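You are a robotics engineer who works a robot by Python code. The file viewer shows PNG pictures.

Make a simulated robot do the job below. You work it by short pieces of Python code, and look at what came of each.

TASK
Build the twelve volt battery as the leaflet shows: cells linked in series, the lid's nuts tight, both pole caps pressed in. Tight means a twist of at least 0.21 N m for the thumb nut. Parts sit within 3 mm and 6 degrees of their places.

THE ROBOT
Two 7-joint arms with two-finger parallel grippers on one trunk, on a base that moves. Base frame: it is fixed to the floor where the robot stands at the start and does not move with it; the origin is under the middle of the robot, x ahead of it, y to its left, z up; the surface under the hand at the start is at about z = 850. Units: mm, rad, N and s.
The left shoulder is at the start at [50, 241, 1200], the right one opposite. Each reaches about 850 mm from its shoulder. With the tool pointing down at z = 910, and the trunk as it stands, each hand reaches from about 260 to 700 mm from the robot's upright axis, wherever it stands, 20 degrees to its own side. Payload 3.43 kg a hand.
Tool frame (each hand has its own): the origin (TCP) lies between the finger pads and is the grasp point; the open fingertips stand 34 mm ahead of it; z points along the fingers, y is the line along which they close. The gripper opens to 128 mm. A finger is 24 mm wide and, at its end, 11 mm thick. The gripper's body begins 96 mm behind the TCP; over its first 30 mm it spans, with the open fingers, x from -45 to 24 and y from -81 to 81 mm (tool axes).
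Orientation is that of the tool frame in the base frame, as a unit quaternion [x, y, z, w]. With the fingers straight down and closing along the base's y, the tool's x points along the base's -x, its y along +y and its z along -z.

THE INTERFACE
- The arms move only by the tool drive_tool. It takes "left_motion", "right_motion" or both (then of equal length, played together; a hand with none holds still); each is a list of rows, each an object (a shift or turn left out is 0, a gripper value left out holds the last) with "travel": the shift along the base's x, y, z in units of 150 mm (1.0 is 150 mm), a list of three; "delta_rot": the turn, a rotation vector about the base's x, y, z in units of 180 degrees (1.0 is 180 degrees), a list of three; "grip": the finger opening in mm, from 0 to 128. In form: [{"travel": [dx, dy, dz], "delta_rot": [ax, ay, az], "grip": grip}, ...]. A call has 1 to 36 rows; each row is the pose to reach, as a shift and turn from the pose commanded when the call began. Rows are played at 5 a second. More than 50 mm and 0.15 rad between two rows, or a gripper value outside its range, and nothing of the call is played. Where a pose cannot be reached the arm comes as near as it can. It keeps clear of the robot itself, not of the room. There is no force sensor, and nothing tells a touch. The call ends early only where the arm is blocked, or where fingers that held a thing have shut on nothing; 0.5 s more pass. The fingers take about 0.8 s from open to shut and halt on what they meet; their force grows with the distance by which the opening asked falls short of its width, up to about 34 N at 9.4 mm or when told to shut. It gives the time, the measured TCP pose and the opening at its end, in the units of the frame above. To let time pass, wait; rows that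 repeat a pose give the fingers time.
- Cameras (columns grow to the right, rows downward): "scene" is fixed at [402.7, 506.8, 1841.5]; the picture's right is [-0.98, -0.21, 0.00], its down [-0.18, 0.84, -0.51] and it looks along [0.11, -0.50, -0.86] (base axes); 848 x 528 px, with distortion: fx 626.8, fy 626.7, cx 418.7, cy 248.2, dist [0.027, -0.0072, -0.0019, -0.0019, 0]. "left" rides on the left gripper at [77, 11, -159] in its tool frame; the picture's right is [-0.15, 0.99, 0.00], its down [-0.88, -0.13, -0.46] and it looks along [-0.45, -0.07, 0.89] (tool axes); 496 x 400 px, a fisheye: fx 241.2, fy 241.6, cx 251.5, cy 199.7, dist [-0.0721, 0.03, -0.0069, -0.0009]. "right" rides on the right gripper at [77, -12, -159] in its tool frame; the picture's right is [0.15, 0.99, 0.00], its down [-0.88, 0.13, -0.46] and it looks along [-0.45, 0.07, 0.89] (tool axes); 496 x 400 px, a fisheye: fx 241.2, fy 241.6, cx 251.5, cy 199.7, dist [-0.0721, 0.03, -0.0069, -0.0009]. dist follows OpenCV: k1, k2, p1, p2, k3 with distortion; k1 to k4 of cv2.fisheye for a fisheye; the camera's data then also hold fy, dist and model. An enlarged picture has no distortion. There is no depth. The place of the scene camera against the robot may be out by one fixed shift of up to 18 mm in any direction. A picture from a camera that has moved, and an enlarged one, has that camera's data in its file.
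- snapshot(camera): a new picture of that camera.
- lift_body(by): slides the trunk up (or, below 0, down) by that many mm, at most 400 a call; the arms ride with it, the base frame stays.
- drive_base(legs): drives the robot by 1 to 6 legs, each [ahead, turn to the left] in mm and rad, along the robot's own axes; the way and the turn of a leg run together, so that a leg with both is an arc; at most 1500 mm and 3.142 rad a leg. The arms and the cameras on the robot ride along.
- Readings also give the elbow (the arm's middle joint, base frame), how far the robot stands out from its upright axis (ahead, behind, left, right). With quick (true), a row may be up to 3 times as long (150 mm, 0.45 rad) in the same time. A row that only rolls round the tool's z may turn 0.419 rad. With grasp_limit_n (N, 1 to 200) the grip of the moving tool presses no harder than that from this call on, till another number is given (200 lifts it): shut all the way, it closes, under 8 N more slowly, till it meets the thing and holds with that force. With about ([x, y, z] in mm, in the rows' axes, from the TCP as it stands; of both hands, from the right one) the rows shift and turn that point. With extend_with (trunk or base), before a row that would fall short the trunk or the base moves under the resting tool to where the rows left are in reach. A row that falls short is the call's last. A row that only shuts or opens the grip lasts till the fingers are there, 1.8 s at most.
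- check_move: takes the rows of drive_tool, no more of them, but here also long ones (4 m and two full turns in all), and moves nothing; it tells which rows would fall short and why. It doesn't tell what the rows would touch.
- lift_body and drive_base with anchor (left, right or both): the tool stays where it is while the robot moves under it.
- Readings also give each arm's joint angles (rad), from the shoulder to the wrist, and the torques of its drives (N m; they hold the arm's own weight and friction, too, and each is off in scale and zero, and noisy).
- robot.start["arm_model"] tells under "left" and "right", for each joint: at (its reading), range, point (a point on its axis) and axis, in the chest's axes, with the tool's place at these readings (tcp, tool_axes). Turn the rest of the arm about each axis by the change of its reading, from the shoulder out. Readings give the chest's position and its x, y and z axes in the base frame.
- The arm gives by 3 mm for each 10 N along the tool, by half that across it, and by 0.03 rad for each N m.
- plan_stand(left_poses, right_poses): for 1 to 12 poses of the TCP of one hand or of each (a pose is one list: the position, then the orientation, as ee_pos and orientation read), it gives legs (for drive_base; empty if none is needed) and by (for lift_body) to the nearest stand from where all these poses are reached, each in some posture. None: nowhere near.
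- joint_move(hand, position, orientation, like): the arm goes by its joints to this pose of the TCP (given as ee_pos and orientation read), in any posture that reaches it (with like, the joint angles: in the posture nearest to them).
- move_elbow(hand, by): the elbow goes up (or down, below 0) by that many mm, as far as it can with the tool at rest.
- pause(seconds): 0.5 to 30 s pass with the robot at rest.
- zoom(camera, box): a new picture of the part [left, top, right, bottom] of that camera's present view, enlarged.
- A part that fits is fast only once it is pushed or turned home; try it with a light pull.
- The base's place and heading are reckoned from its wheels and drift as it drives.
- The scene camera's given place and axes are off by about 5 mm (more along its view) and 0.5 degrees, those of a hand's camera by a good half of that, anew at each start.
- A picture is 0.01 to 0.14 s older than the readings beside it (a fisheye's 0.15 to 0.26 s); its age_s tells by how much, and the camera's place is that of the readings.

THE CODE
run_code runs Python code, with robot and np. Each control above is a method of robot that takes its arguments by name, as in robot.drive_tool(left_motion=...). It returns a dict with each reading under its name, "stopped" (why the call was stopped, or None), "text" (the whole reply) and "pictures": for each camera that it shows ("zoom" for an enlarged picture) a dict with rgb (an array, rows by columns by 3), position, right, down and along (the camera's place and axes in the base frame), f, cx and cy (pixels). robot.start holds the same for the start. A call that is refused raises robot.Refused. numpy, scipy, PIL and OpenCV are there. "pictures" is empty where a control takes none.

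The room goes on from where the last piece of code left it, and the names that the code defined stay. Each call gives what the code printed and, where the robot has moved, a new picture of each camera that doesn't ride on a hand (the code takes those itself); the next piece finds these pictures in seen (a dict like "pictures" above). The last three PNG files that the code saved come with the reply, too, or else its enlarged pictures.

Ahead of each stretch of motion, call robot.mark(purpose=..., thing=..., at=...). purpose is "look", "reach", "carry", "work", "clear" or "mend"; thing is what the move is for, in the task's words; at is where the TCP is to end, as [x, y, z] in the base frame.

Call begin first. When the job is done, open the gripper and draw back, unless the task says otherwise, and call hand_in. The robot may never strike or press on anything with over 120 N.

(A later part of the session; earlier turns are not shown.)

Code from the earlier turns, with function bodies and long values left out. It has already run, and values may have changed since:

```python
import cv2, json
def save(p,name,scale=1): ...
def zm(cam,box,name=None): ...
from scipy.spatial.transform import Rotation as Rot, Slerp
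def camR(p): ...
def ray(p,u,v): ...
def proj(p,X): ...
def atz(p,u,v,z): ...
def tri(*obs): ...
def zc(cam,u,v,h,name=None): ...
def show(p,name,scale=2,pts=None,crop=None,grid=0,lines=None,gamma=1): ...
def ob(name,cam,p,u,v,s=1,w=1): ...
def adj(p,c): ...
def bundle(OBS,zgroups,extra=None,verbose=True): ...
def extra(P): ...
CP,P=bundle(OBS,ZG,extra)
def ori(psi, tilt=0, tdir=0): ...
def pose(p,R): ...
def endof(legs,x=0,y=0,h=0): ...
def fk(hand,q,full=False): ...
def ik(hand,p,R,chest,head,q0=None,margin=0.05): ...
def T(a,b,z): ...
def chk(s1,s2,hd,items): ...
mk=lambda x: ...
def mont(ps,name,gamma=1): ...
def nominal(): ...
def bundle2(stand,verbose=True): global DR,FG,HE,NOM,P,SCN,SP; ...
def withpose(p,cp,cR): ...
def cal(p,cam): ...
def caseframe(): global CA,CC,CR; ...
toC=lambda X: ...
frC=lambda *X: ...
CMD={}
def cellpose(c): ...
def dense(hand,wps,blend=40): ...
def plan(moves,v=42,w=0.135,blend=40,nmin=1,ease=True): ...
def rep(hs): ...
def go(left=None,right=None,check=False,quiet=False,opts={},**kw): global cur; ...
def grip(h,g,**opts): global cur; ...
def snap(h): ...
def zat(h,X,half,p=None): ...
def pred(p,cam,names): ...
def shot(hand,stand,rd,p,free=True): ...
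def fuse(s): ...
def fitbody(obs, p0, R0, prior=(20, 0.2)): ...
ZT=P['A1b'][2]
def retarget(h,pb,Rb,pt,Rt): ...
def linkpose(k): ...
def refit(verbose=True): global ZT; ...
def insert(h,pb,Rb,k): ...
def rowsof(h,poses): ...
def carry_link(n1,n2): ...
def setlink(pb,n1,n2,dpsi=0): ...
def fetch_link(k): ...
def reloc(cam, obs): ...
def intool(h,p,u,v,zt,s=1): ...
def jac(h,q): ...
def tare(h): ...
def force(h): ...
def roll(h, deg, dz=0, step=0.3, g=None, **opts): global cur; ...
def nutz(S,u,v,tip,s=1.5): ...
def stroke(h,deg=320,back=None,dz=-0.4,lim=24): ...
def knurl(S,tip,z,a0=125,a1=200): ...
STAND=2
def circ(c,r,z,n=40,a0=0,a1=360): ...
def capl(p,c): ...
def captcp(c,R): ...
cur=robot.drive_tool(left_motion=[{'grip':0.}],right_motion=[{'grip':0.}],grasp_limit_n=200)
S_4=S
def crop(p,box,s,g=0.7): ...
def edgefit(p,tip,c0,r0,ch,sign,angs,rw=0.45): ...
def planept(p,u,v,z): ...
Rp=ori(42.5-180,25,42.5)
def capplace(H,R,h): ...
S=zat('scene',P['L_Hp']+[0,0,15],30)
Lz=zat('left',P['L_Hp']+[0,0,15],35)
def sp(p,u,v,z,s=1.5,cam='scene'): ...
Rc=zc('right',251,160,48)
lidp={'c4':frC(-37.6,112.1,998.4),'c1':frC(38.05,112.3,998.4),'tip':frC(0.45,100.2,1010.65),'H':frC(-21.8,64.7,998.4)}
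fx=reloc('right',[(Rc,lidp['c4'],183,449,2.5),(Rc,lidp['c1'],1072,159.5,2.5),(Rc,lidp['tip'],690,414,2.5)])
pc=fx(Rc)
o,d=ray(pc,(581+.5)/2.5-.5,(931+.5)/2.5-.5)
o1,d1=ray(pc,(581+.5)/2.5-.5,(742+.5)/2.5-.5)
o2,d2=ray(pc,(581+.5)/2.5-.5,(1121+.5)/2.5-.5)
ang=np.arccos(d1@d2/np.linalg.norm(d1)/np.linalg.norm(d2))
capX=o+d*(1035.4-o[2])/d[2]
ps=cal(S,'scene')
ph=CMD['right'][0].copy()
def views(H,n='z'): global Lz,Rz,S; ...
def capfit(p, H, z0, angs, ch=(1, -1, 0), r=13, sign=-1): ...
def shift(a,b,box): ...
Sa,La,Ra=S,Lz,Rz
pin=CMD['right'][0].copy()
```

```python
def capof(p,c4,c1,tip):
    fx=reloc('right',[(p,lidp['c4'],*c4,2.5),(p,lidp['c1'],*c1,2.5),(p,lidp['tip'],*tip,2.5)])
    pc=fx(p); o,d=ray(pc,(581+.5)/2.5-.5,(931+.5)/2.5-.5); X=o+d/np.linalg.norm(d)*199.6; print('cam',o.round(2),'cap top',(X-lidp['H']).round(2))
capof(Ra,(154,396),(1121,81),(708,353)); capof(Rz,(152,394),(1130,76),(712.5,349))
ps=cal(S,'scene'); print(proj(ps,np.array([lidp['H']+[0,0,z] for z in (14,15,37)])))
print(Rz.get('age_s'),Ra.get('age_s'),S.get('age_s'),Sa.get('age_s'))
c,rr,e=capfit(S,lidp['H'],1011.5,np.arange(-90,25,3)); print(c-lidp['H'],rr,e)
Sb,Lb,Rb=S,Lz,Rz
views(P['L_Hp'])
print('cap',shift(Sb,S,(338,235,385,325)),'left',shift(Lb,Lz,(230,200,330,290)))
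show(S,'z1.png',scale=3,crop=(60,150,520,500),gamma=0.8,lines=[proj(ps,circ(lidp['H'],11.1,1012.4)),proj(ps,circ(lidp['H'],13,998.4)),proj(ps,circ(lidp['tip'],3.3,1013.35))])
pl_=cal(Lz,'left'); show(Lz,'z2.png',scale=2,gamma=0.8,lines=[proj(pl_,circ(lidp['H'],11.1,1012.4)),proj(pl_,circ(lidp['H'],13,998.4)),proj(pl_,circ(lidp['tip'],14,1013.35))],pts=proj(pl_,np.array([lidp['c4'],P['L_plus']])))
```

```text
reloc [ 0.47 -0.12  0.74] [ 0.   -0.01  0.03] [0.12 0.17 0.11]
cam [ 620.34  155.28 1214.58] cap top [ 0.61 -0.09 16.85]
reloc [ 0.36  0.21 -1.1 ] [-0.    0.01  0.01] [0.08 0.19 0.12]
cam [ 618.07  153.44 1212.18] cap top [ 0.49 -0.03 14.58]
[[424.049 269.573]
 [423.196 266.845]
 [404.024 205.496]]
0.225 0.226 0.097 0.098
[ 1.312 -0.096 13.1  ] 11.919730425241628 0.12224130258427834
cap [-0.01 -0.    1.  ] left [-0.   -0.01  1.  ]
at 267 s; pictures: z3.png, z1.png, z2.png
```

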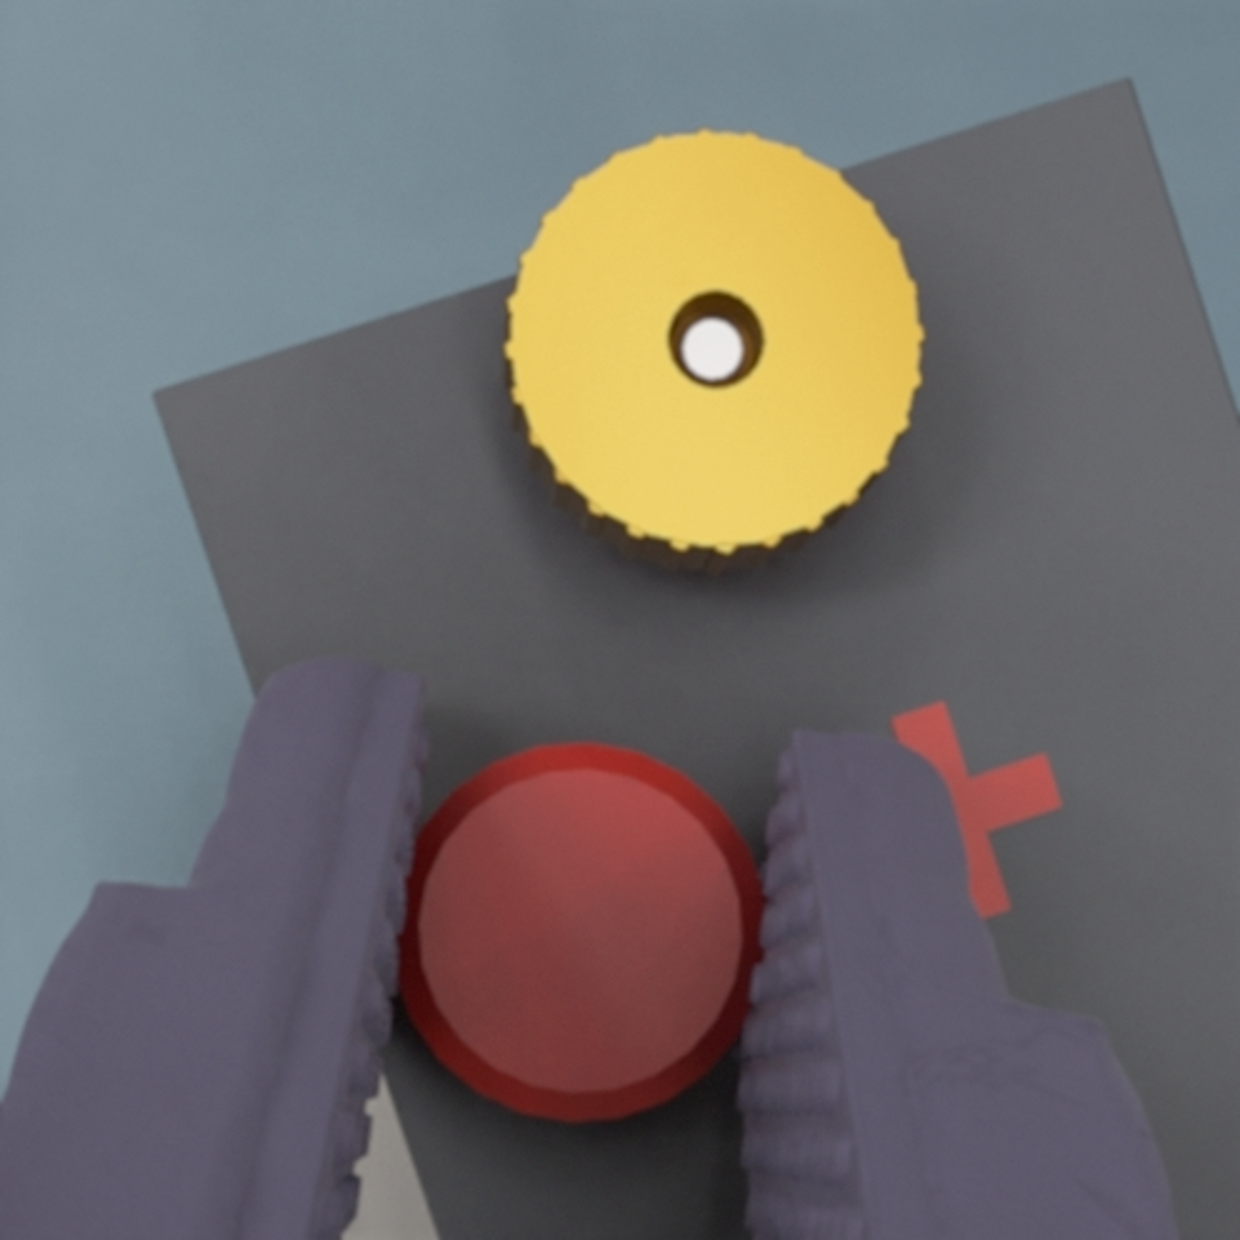

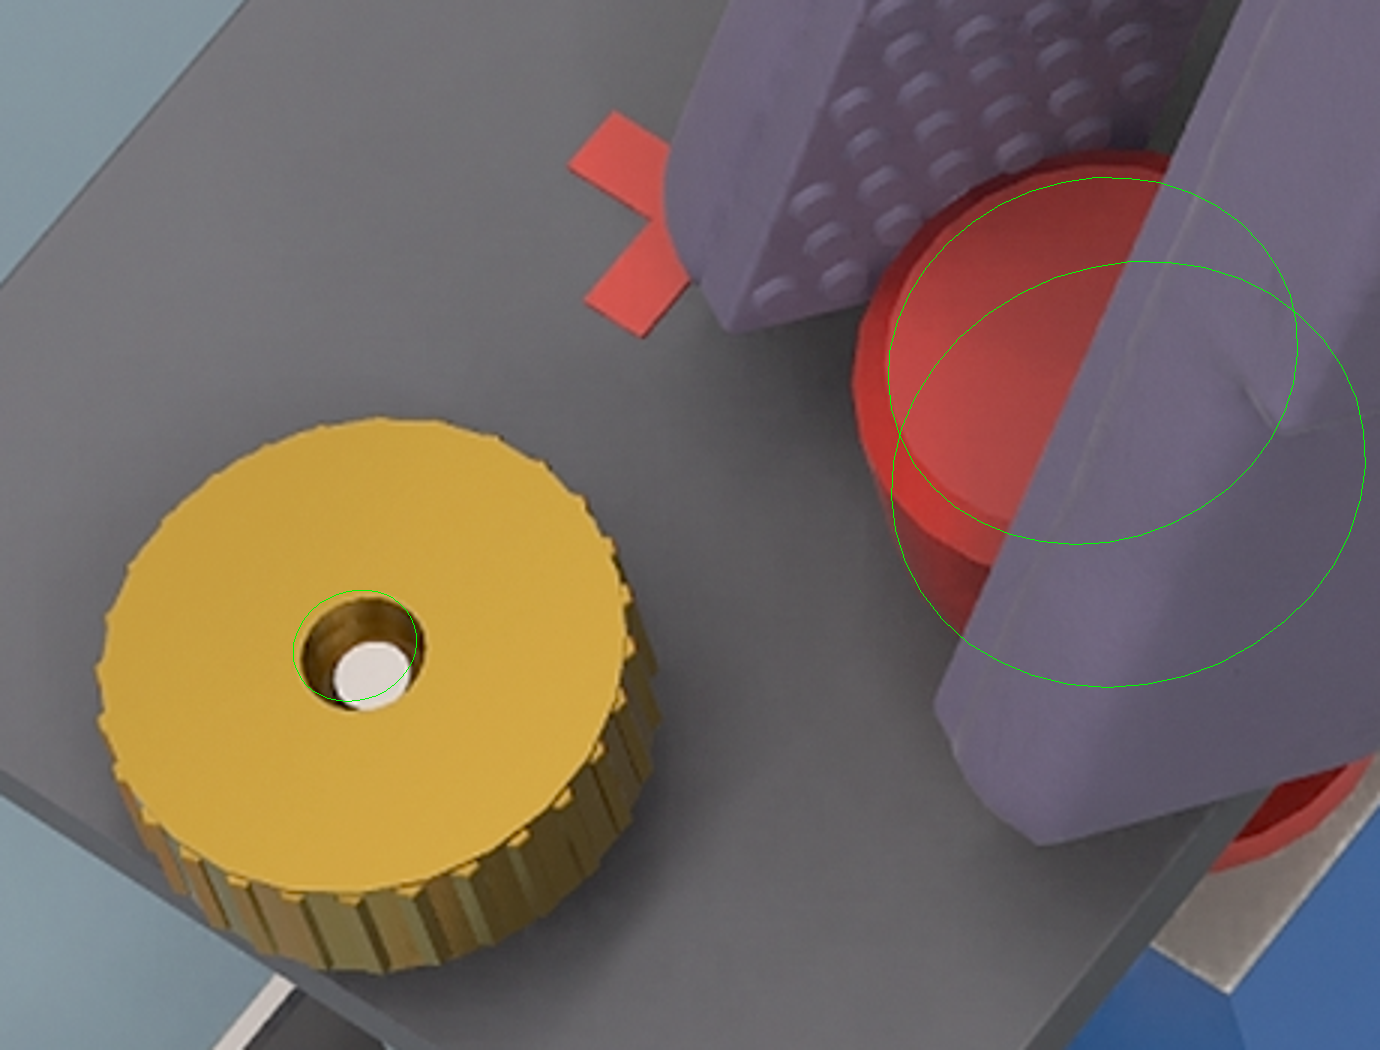

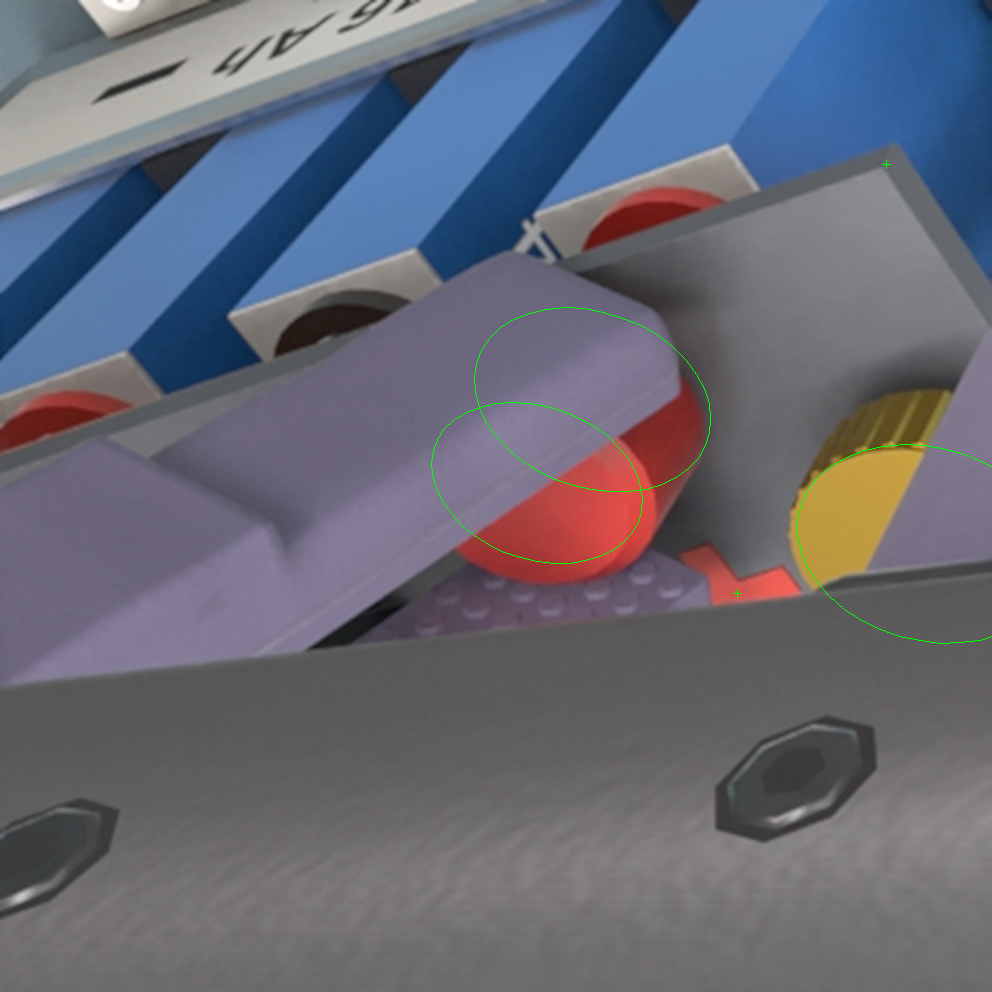

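```python
def about(p,R,dR,pt=(-6,0,34)):
    c=p+R.apply(pt); R2=dR*R; return c-R2.apply(pt),R2
p2,R2=about(pin+[0,0,-10],Rp,Rot.from_rotvec(np.radians([-0.9,1.0,0])))
go(right=[(p2,R2,0)],v=3)
force('right'); views(P['L_Hp'])
print('cap',shift(Sa,S,(338,235,385,325)),'finger',shift(Sa,S,(440,260,520,310)),'nut',shift(Sa,S,(150,340,215,400)),' 2.8 px per mm'); print('in hand',shift(Ra,Rz,(175,290,290,455)),'left',shift(Lb,Lz,(230,200,330,290)))
```

```text
right pos [624.5, 149.1, 1037.2] err [ 0.6 -0.4 10.2] [ 0.8  -0.71  0.26] grip 24.3 
  q [2.059, 0.367, -1.859, 2.105, -1.597, 1.009, 1.028] tq [5.38, -1.57, -0.74, -0.56, 0.16, 0.46, -0.03] elb [546.7, -205.6, 1332.1]
t 268.2 chest [232.0, 128.6, 1198.6] stopped None
  push (case axes) N [  3.7   4.2 -19.5] twist about up -0.0
cap [3.37 6.97 0.99] finger [2.84 6.83 0.98] nut [-0.14  0.17  0.99]  2.8 px per mm
in hand [0.02 0.37 1.  ] left [ 4.88 -4.26  1.  ]
at 268 s; pictures: scene, z1.png, z2.png, z3.png
```

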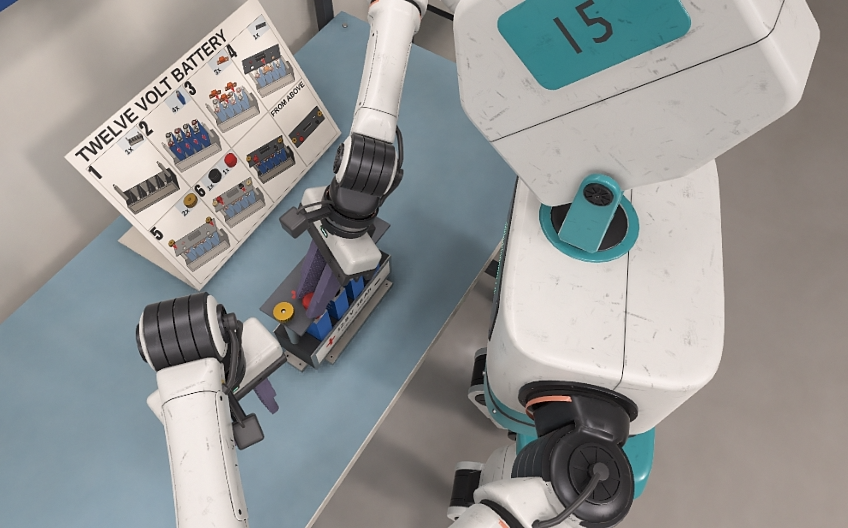

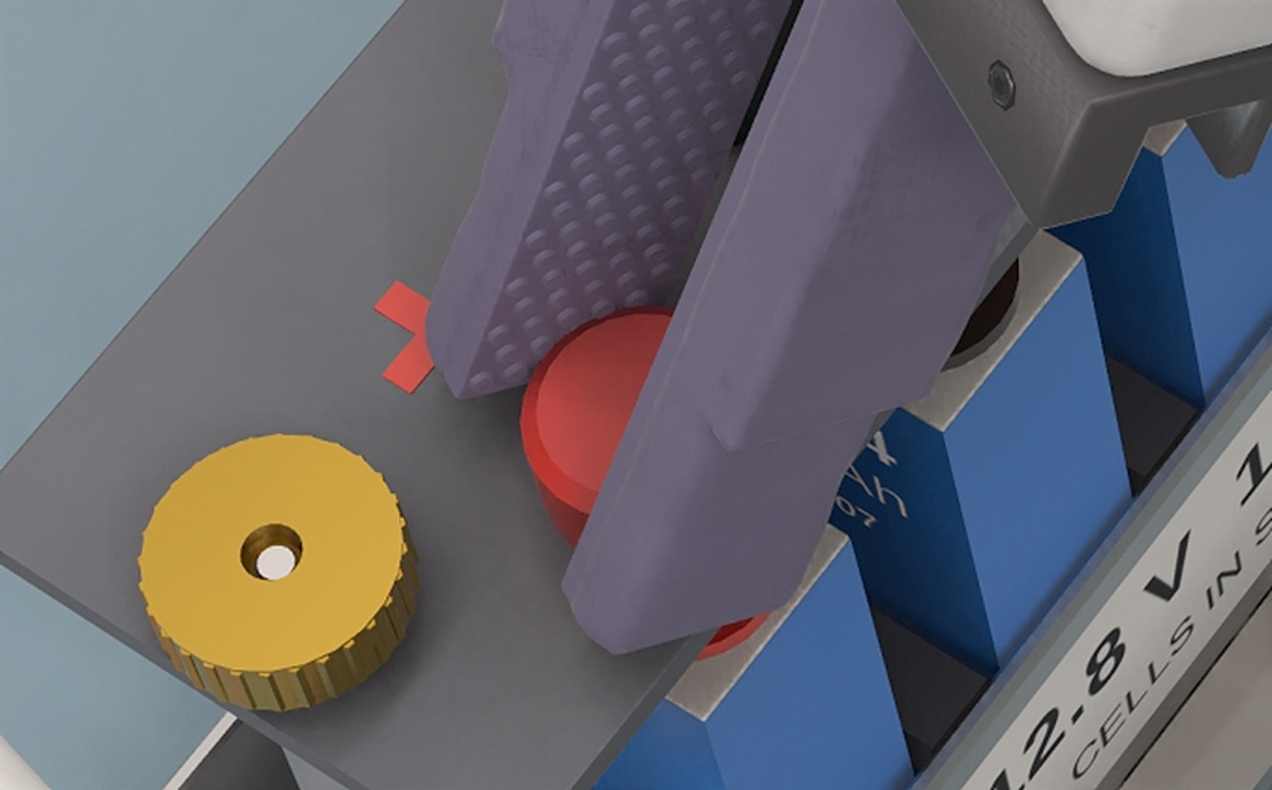

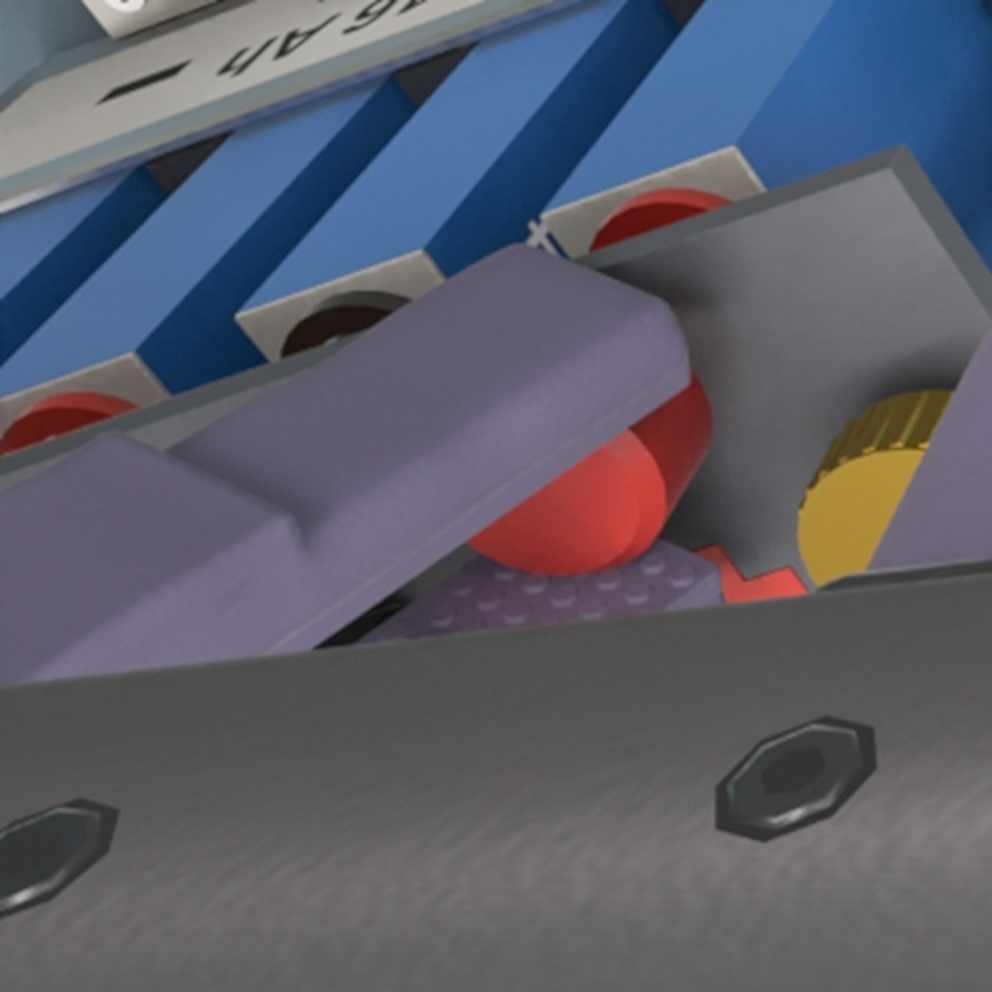

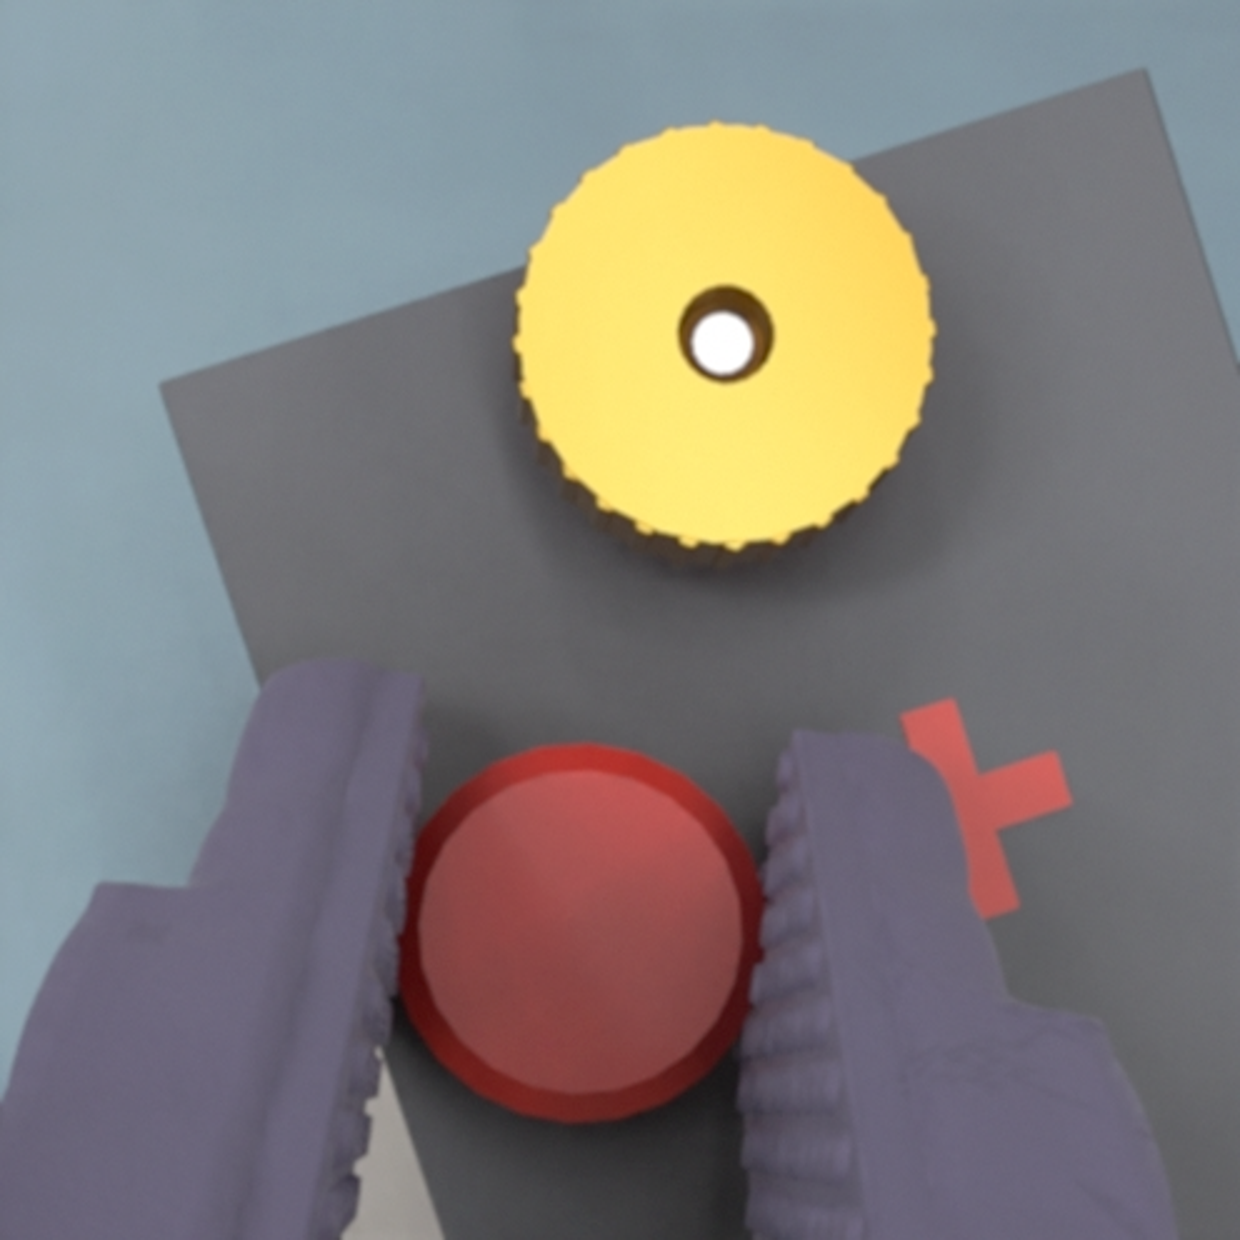

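```python
Sc,Lc_,Rc_=S,Lz,Rz
go(right=[(pin+[0,0,0.6],Rp,0)],v=5)
force('right'); views(P['L_Hp'])
print('cap vs loose',shift(Sa,S,(338,235,385,325)),'vs pressed',shift(Sc,S,(341,240,385,330)),'finger',shift(Sa,S,(440,260,520,310)),'nut',shift(Sa,S,(150,340,215,400)),' 2.8 px per mm'); print('in hand',shift(Ra,Rz,(175,290,290,455)))
```

```text
right pos [624.5, 149.0, 1037.3] err [ 1.2  0.  -0.1] [0.15 0.39 0.1 ] grip 24.3 
  q [2.061, 0.372, -1.855, 2.112, -1.599, 1.011, 1.038] tq [12.27, 2.51, 6.08, -2.61, -0.67, 0.34, -0.14] elb [546.0, -208.7, 1333.1]
t 269.2 chest [231.8, 130.2, 1198.2] stopped None
  push (case axes) N [ 2.5 -2.8  4.4] twist about up 0.1
cap vs loose [3.2  6.32 0.99] vs pressed [-0.13 -0.68  1.  ] finger [2.29 5.52 0.98] nut [-0.28 -0.    0.99]  2.8 px per mm
in hand [0.   0.36 1.  ]
at 269 s; pictures: scene, z1.png, z2.png, z3.png
```

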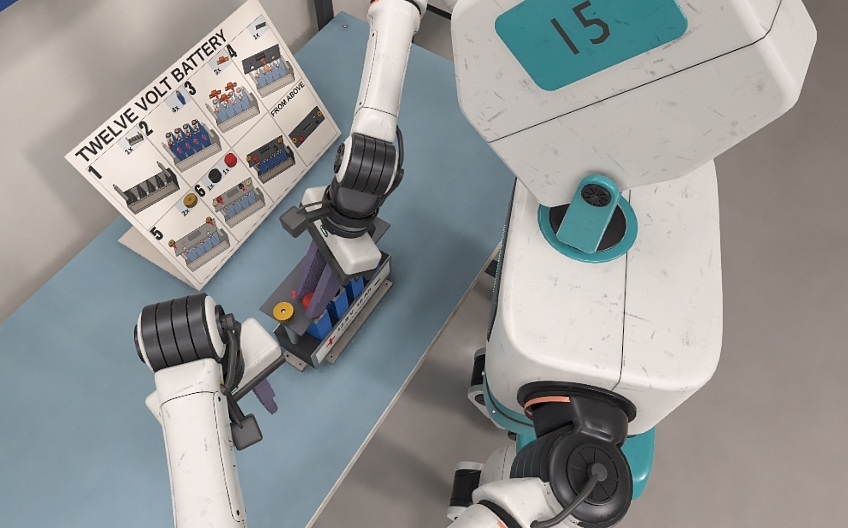

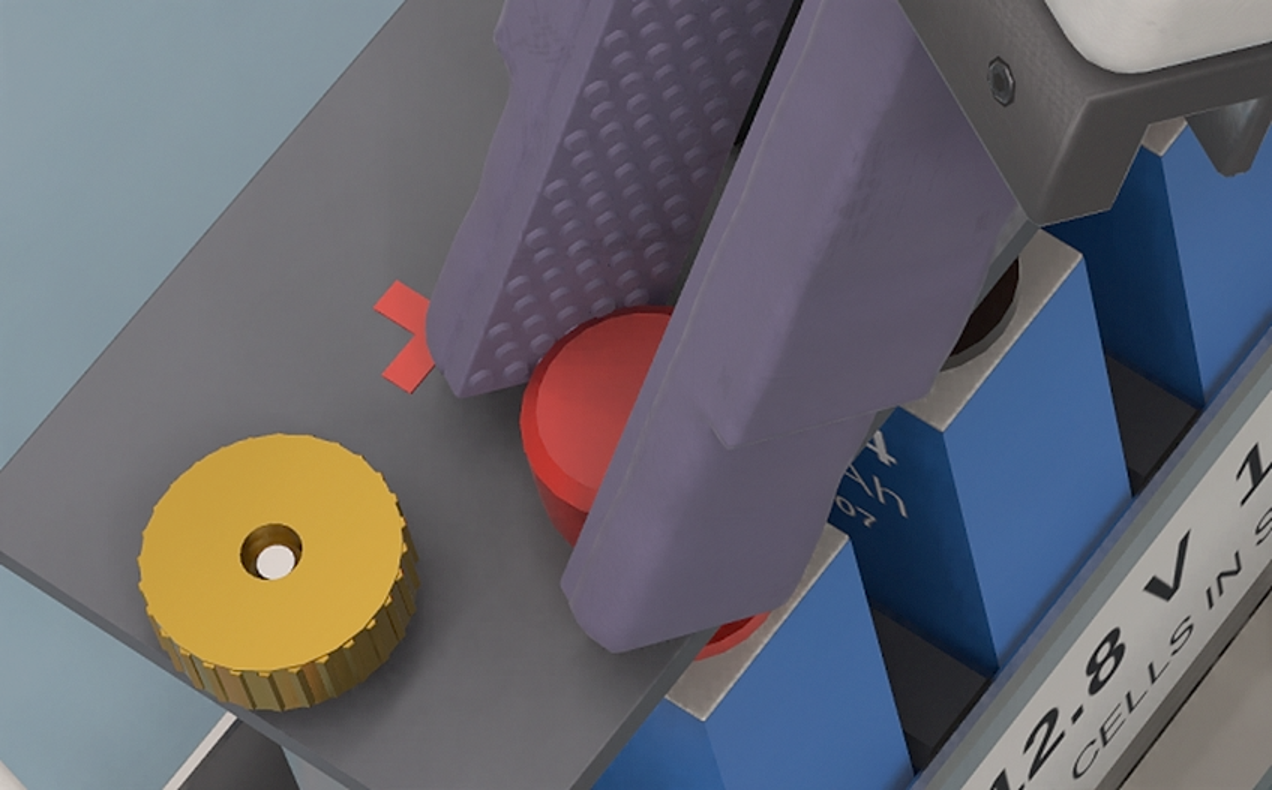

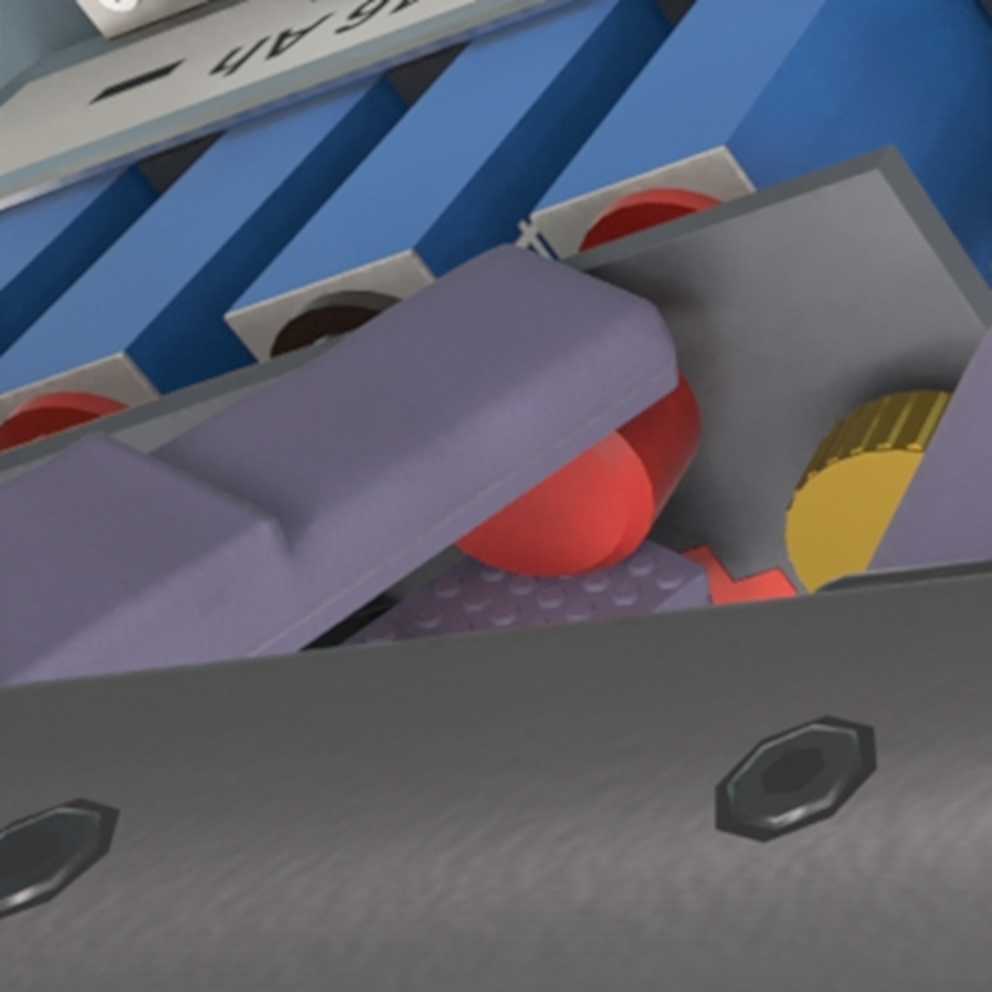

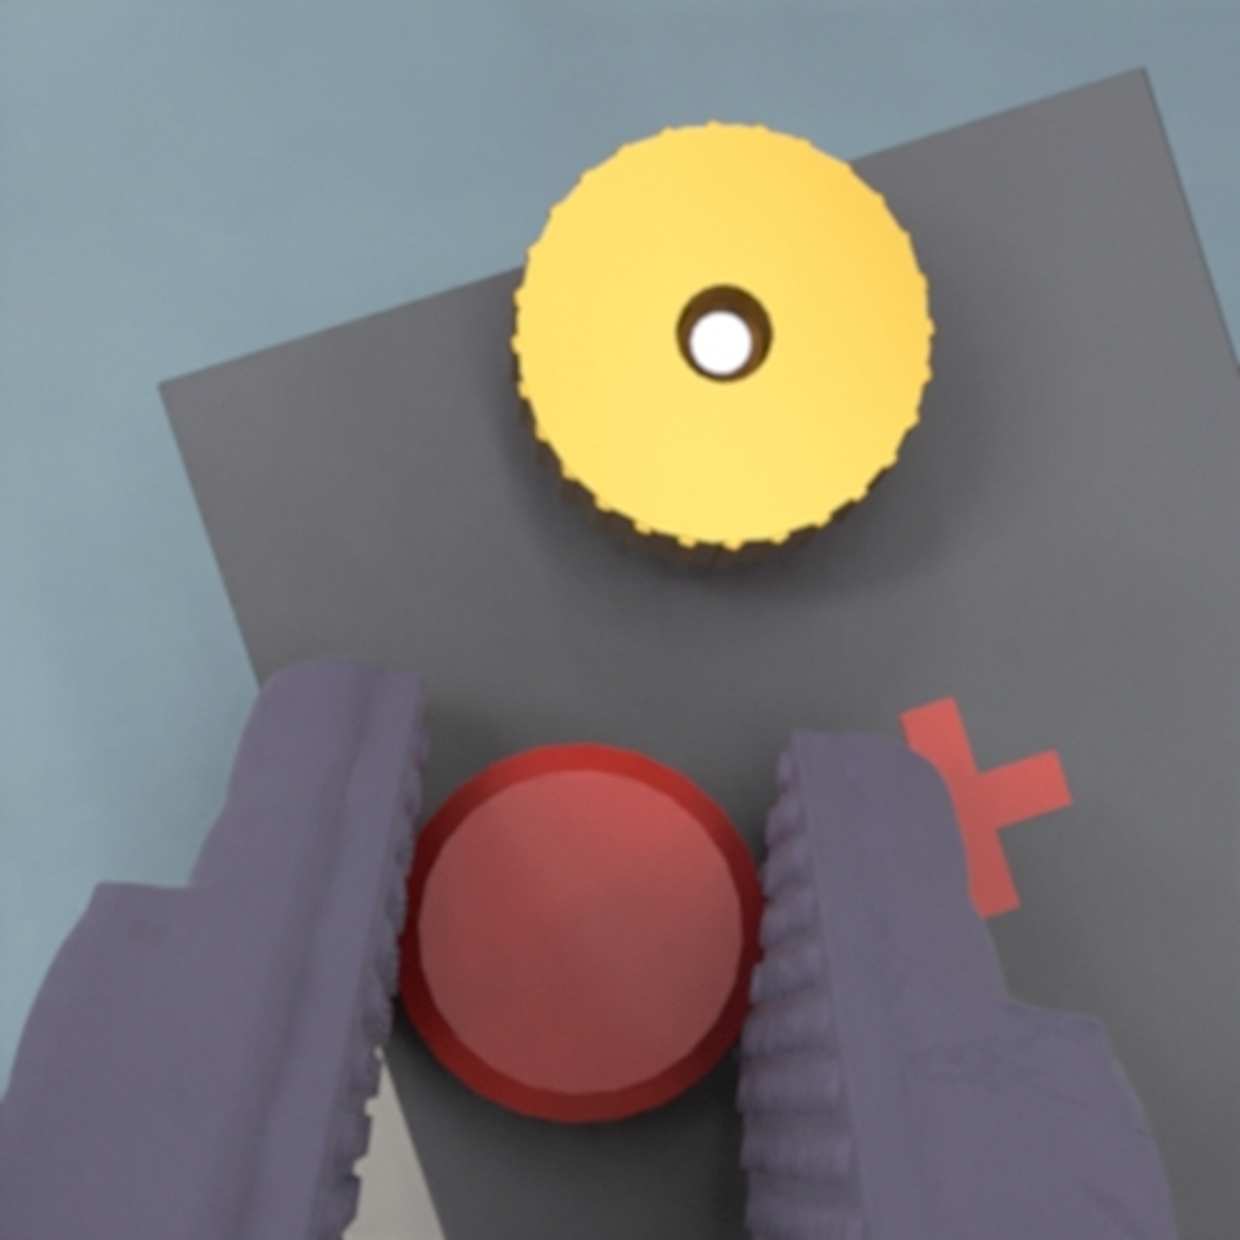

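```python
e=P['leafR']-P['leafL']; e/=np.linalg.norm(e); nrm=np.array([-e[1],e[0],0])
o,d=ray(cal(seen['scene'],'scene'),66,157); t=((P['leafL']-o)@e)/(d@e); T=o+t*d; print('leaflet top',T.round(0),'lean back',((T-P['leafL'])@nrm).round(0),'cap to foot',((P['leafL']-P['blackcap'])@nrm).round(0))
Sk=zat('scene',P['blackcap'],20); psk=cal(Sk,'scene')
Rb_=ori(-137); pb=np.r_[P['blackcap'][:2],ZT+42]
p0=CMD['right'][0].copy()
wr=[(p0+[0,0,48],Rp,40),(np.array([610,-60,1085.]),ori(-137,10,42.5),48),(pb+[-8,5,110],Rb_,50),(pb+[0,0,32],Rb_,50)]
go(right=wr,check=True,blend=28)
assert (T-P['leafL'])@nrm>45
robot.mark(purpose='clear',thing='red pole cap',at=(p0+[0,0,48]).round(1).tolist())
grip('right',40)
robot.mark(purpose='reach',thing='black pole cap',at=pb.round(1).tolist())
go(right=wr,blend=28)
Rk=zat('right',P['blackcap'],45); pk=cal(Rk,'right')
show(Rk,'z1.png',scale=2.5,gamma=0.6,lines=[proj(pk,circ(P['blackcap'],11.1,ZT+20))])
S=zat('scene',P['L_Hp']+[0,0,15],30); print('cap vs pressed',shift(Sc,S,(341,262,380,330)))
show(S,'z2.png',scale=1.5,gamma=0.8)
show(Sk,'z3.png',scale=1.5,gamma=0.5,lines=[proj(psk,circ(P['blackcap'],11.1,ZT+20))])
```

```text
leaflet top [1001.   58. 1119.] lean back 144.0 cap to foot 69.0
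15 rows: every row is in reach
right pos [624.1, 146.5, 1037.6] err [ 0.8 -2.5  0.2] [ 0.23 -0.06 -0.07] grip 40.1 
  q [2.065, 0.375, -1.855, 2.119, -1.606, 1.012, 1.044] tq [11.06, 0.3, 5.3, -1.45, -0.24, -0.29, 0.0] elb [543.9, -207.8, 1331.5]
t 270.2 chest [231.7, 129.8, 1198.5] stopped None
right pos [666.2, -242.9, 924.2] err [ 0.8 -1.6  0.1] [0.02 0.26 0.18] grip 49.4 
  q [1.88, 1.166, -2.086, 1.812, -1.503, 1.323, -0.15] tq [10.13, -2.27, 5.93, 0.45, 0.11, -0.11, -0.01] elb [415.5, -389.9, 1232.2]
t 273.5 chest [233.4, 129.5, 1201.0] stopped None
cap vs pressed [-0.13 -1.31  0.93]
at 274 s; pictures: scene, z1.png, z2.png, z3.png
```

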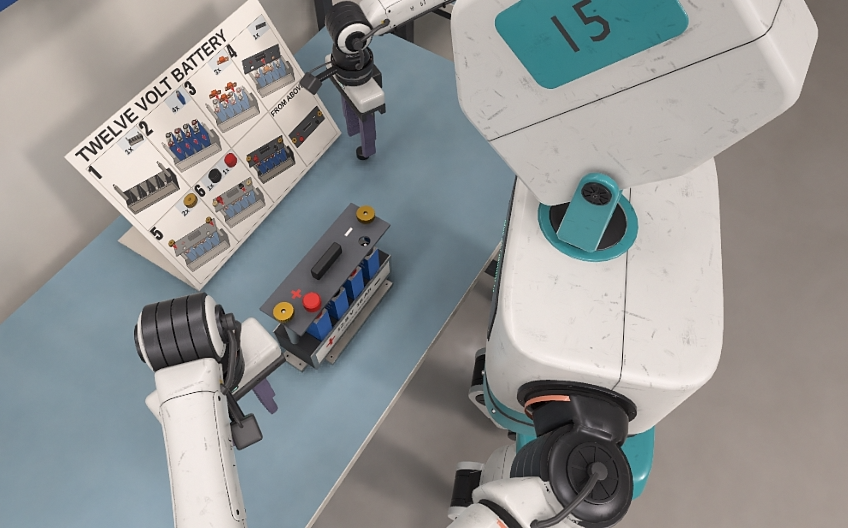

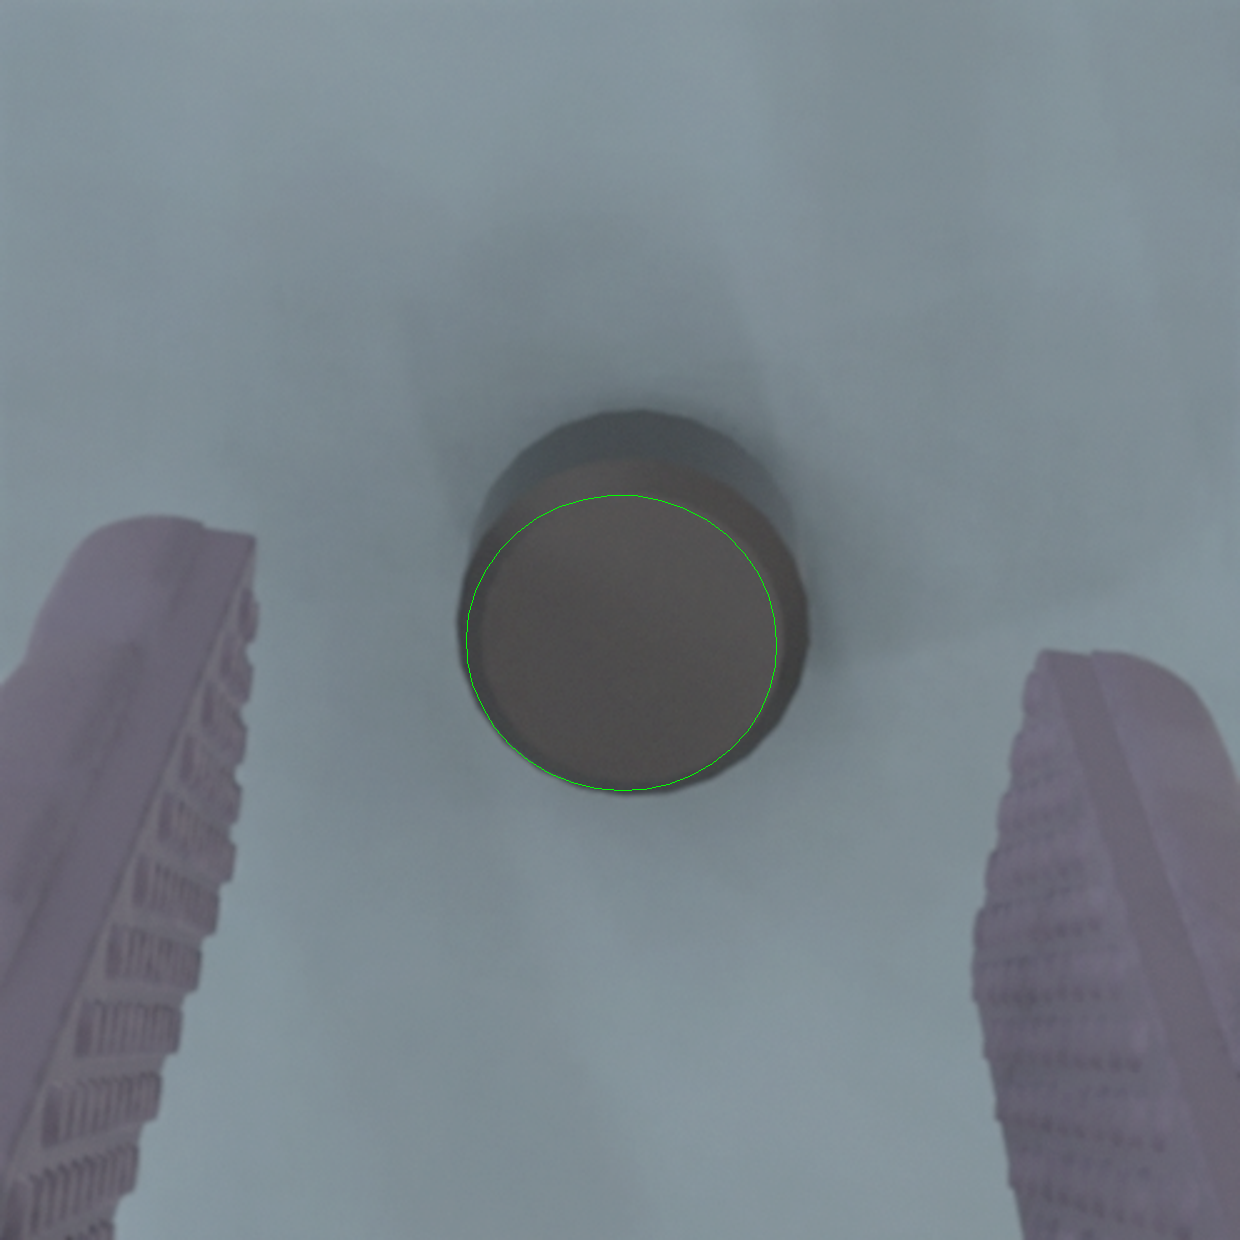

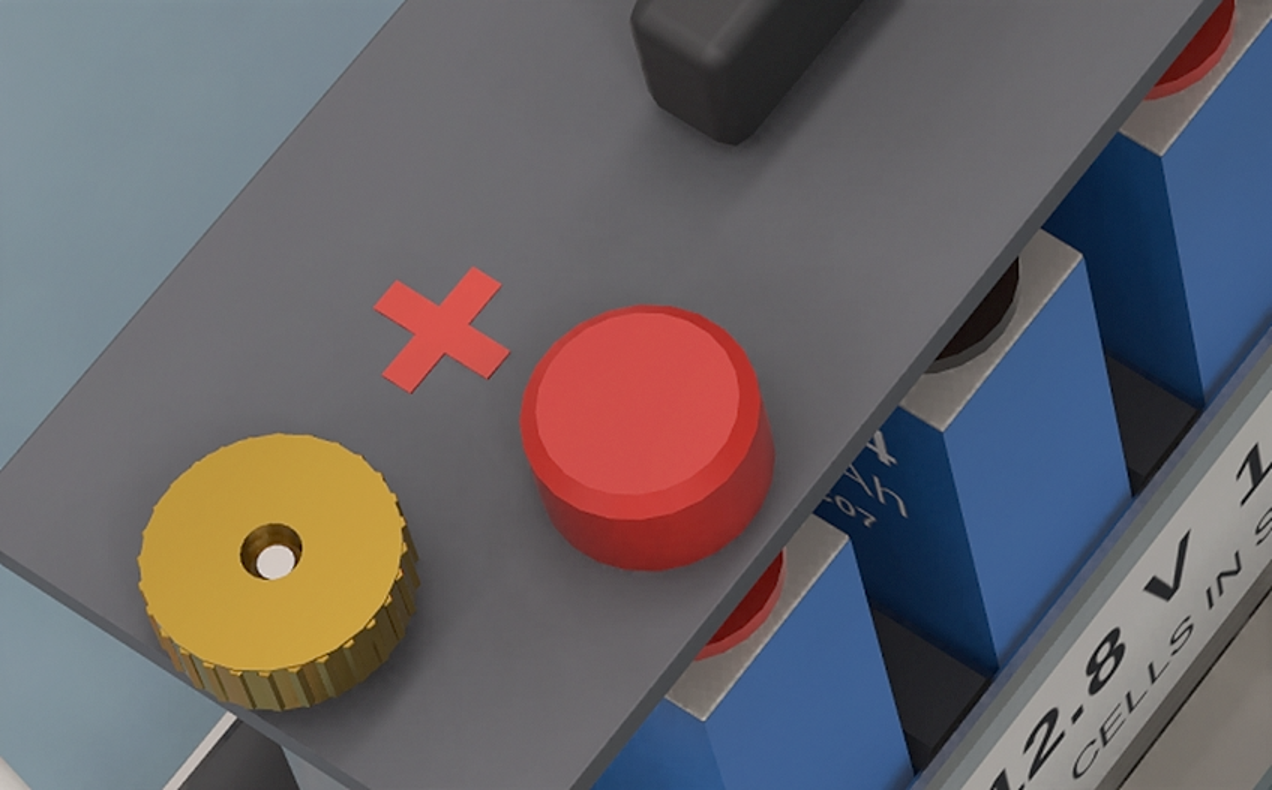

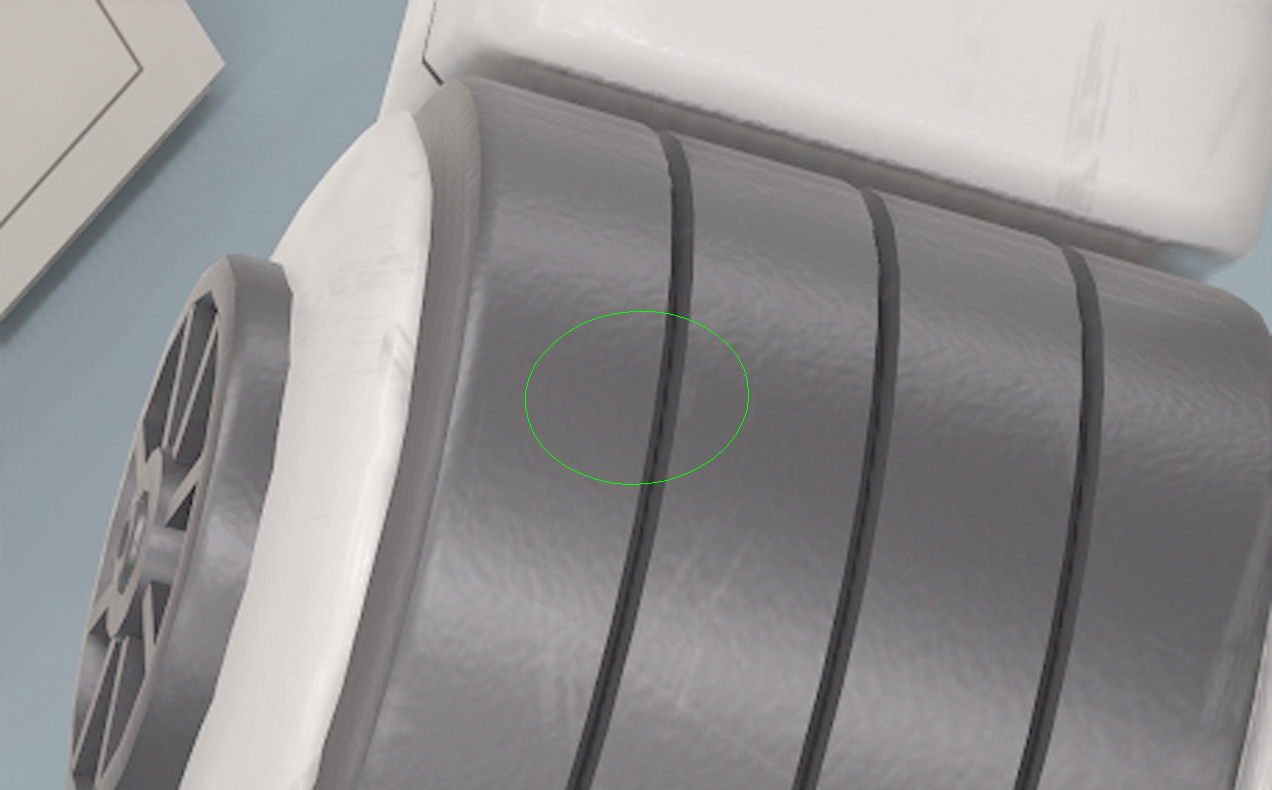

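```python
Sred=S
t=intool('right',Rk,634,635,54,2.5); print(t)
d=Rb_.apply([t[0],t[1],0]); pg=pb+[d[0],d[1],0]
robot.mark(purpose='reach',thing='black pole cap',at=pg.round(1).tolist())
go(right=[(pg,Rb_,40)],v=18)
grip('right',0)
Rg=zc('right',251,185,40); shot('right',STAND,cur,Rg); show(Rg,'z1.png',scale=2.5,gamma=0.6)
ps=cal(Sred,'scene'); Hs=sp(S_4,1031,320,998.4)
show(Sred,'z2.png',scale=4,crop=(320,180,560,410),gamma=0.8,lines=[proj(ps,circ(Hs,11.0,1013.4)),proj(ps,circ(Hs,13,998.4))])
Sk=zat('scene',P['blackcap'],20); show(Sk,'z3.png',scale=1.5,gamma=0.5)
```

```text
[ 2.216 -0.273 54.   ]
right pos [668.1, -240.8, 891.3] err [ 1.2 -1.2 -0.8] [0.06 0.15 0.18] grip 41.3 
  q [1.805, 1.141, -2.1, 1.787, -1.539, 1.244, -0.143] tq [10.14, -1.9, 5.8, 0.48, 0.11, -0.1, -0.02] elb [425.0, -387.4, 1222.4]
t 274.6 chest [233.3, 129.4, 1201.0] stopped None
right pos [668.1, -240.8, 891.3] err [ 1.2 -1.2 -0.8] [0.06 0.15 0.18] grip 24.5 
  q [1.805, 1.143, -2.1, 1.787, -1.539, 1.244, -0.143] tq [9.83, -2.51, 5.73, 0.23, 0.19, -0.04, -0.05] elb [425.0, -387.4, 1222.4]
t 275.4 chest [233.3, 129.5, 1201.0] stopped None
at 275 s; pictures: scene, z1.png, z2.png, z3.png
```

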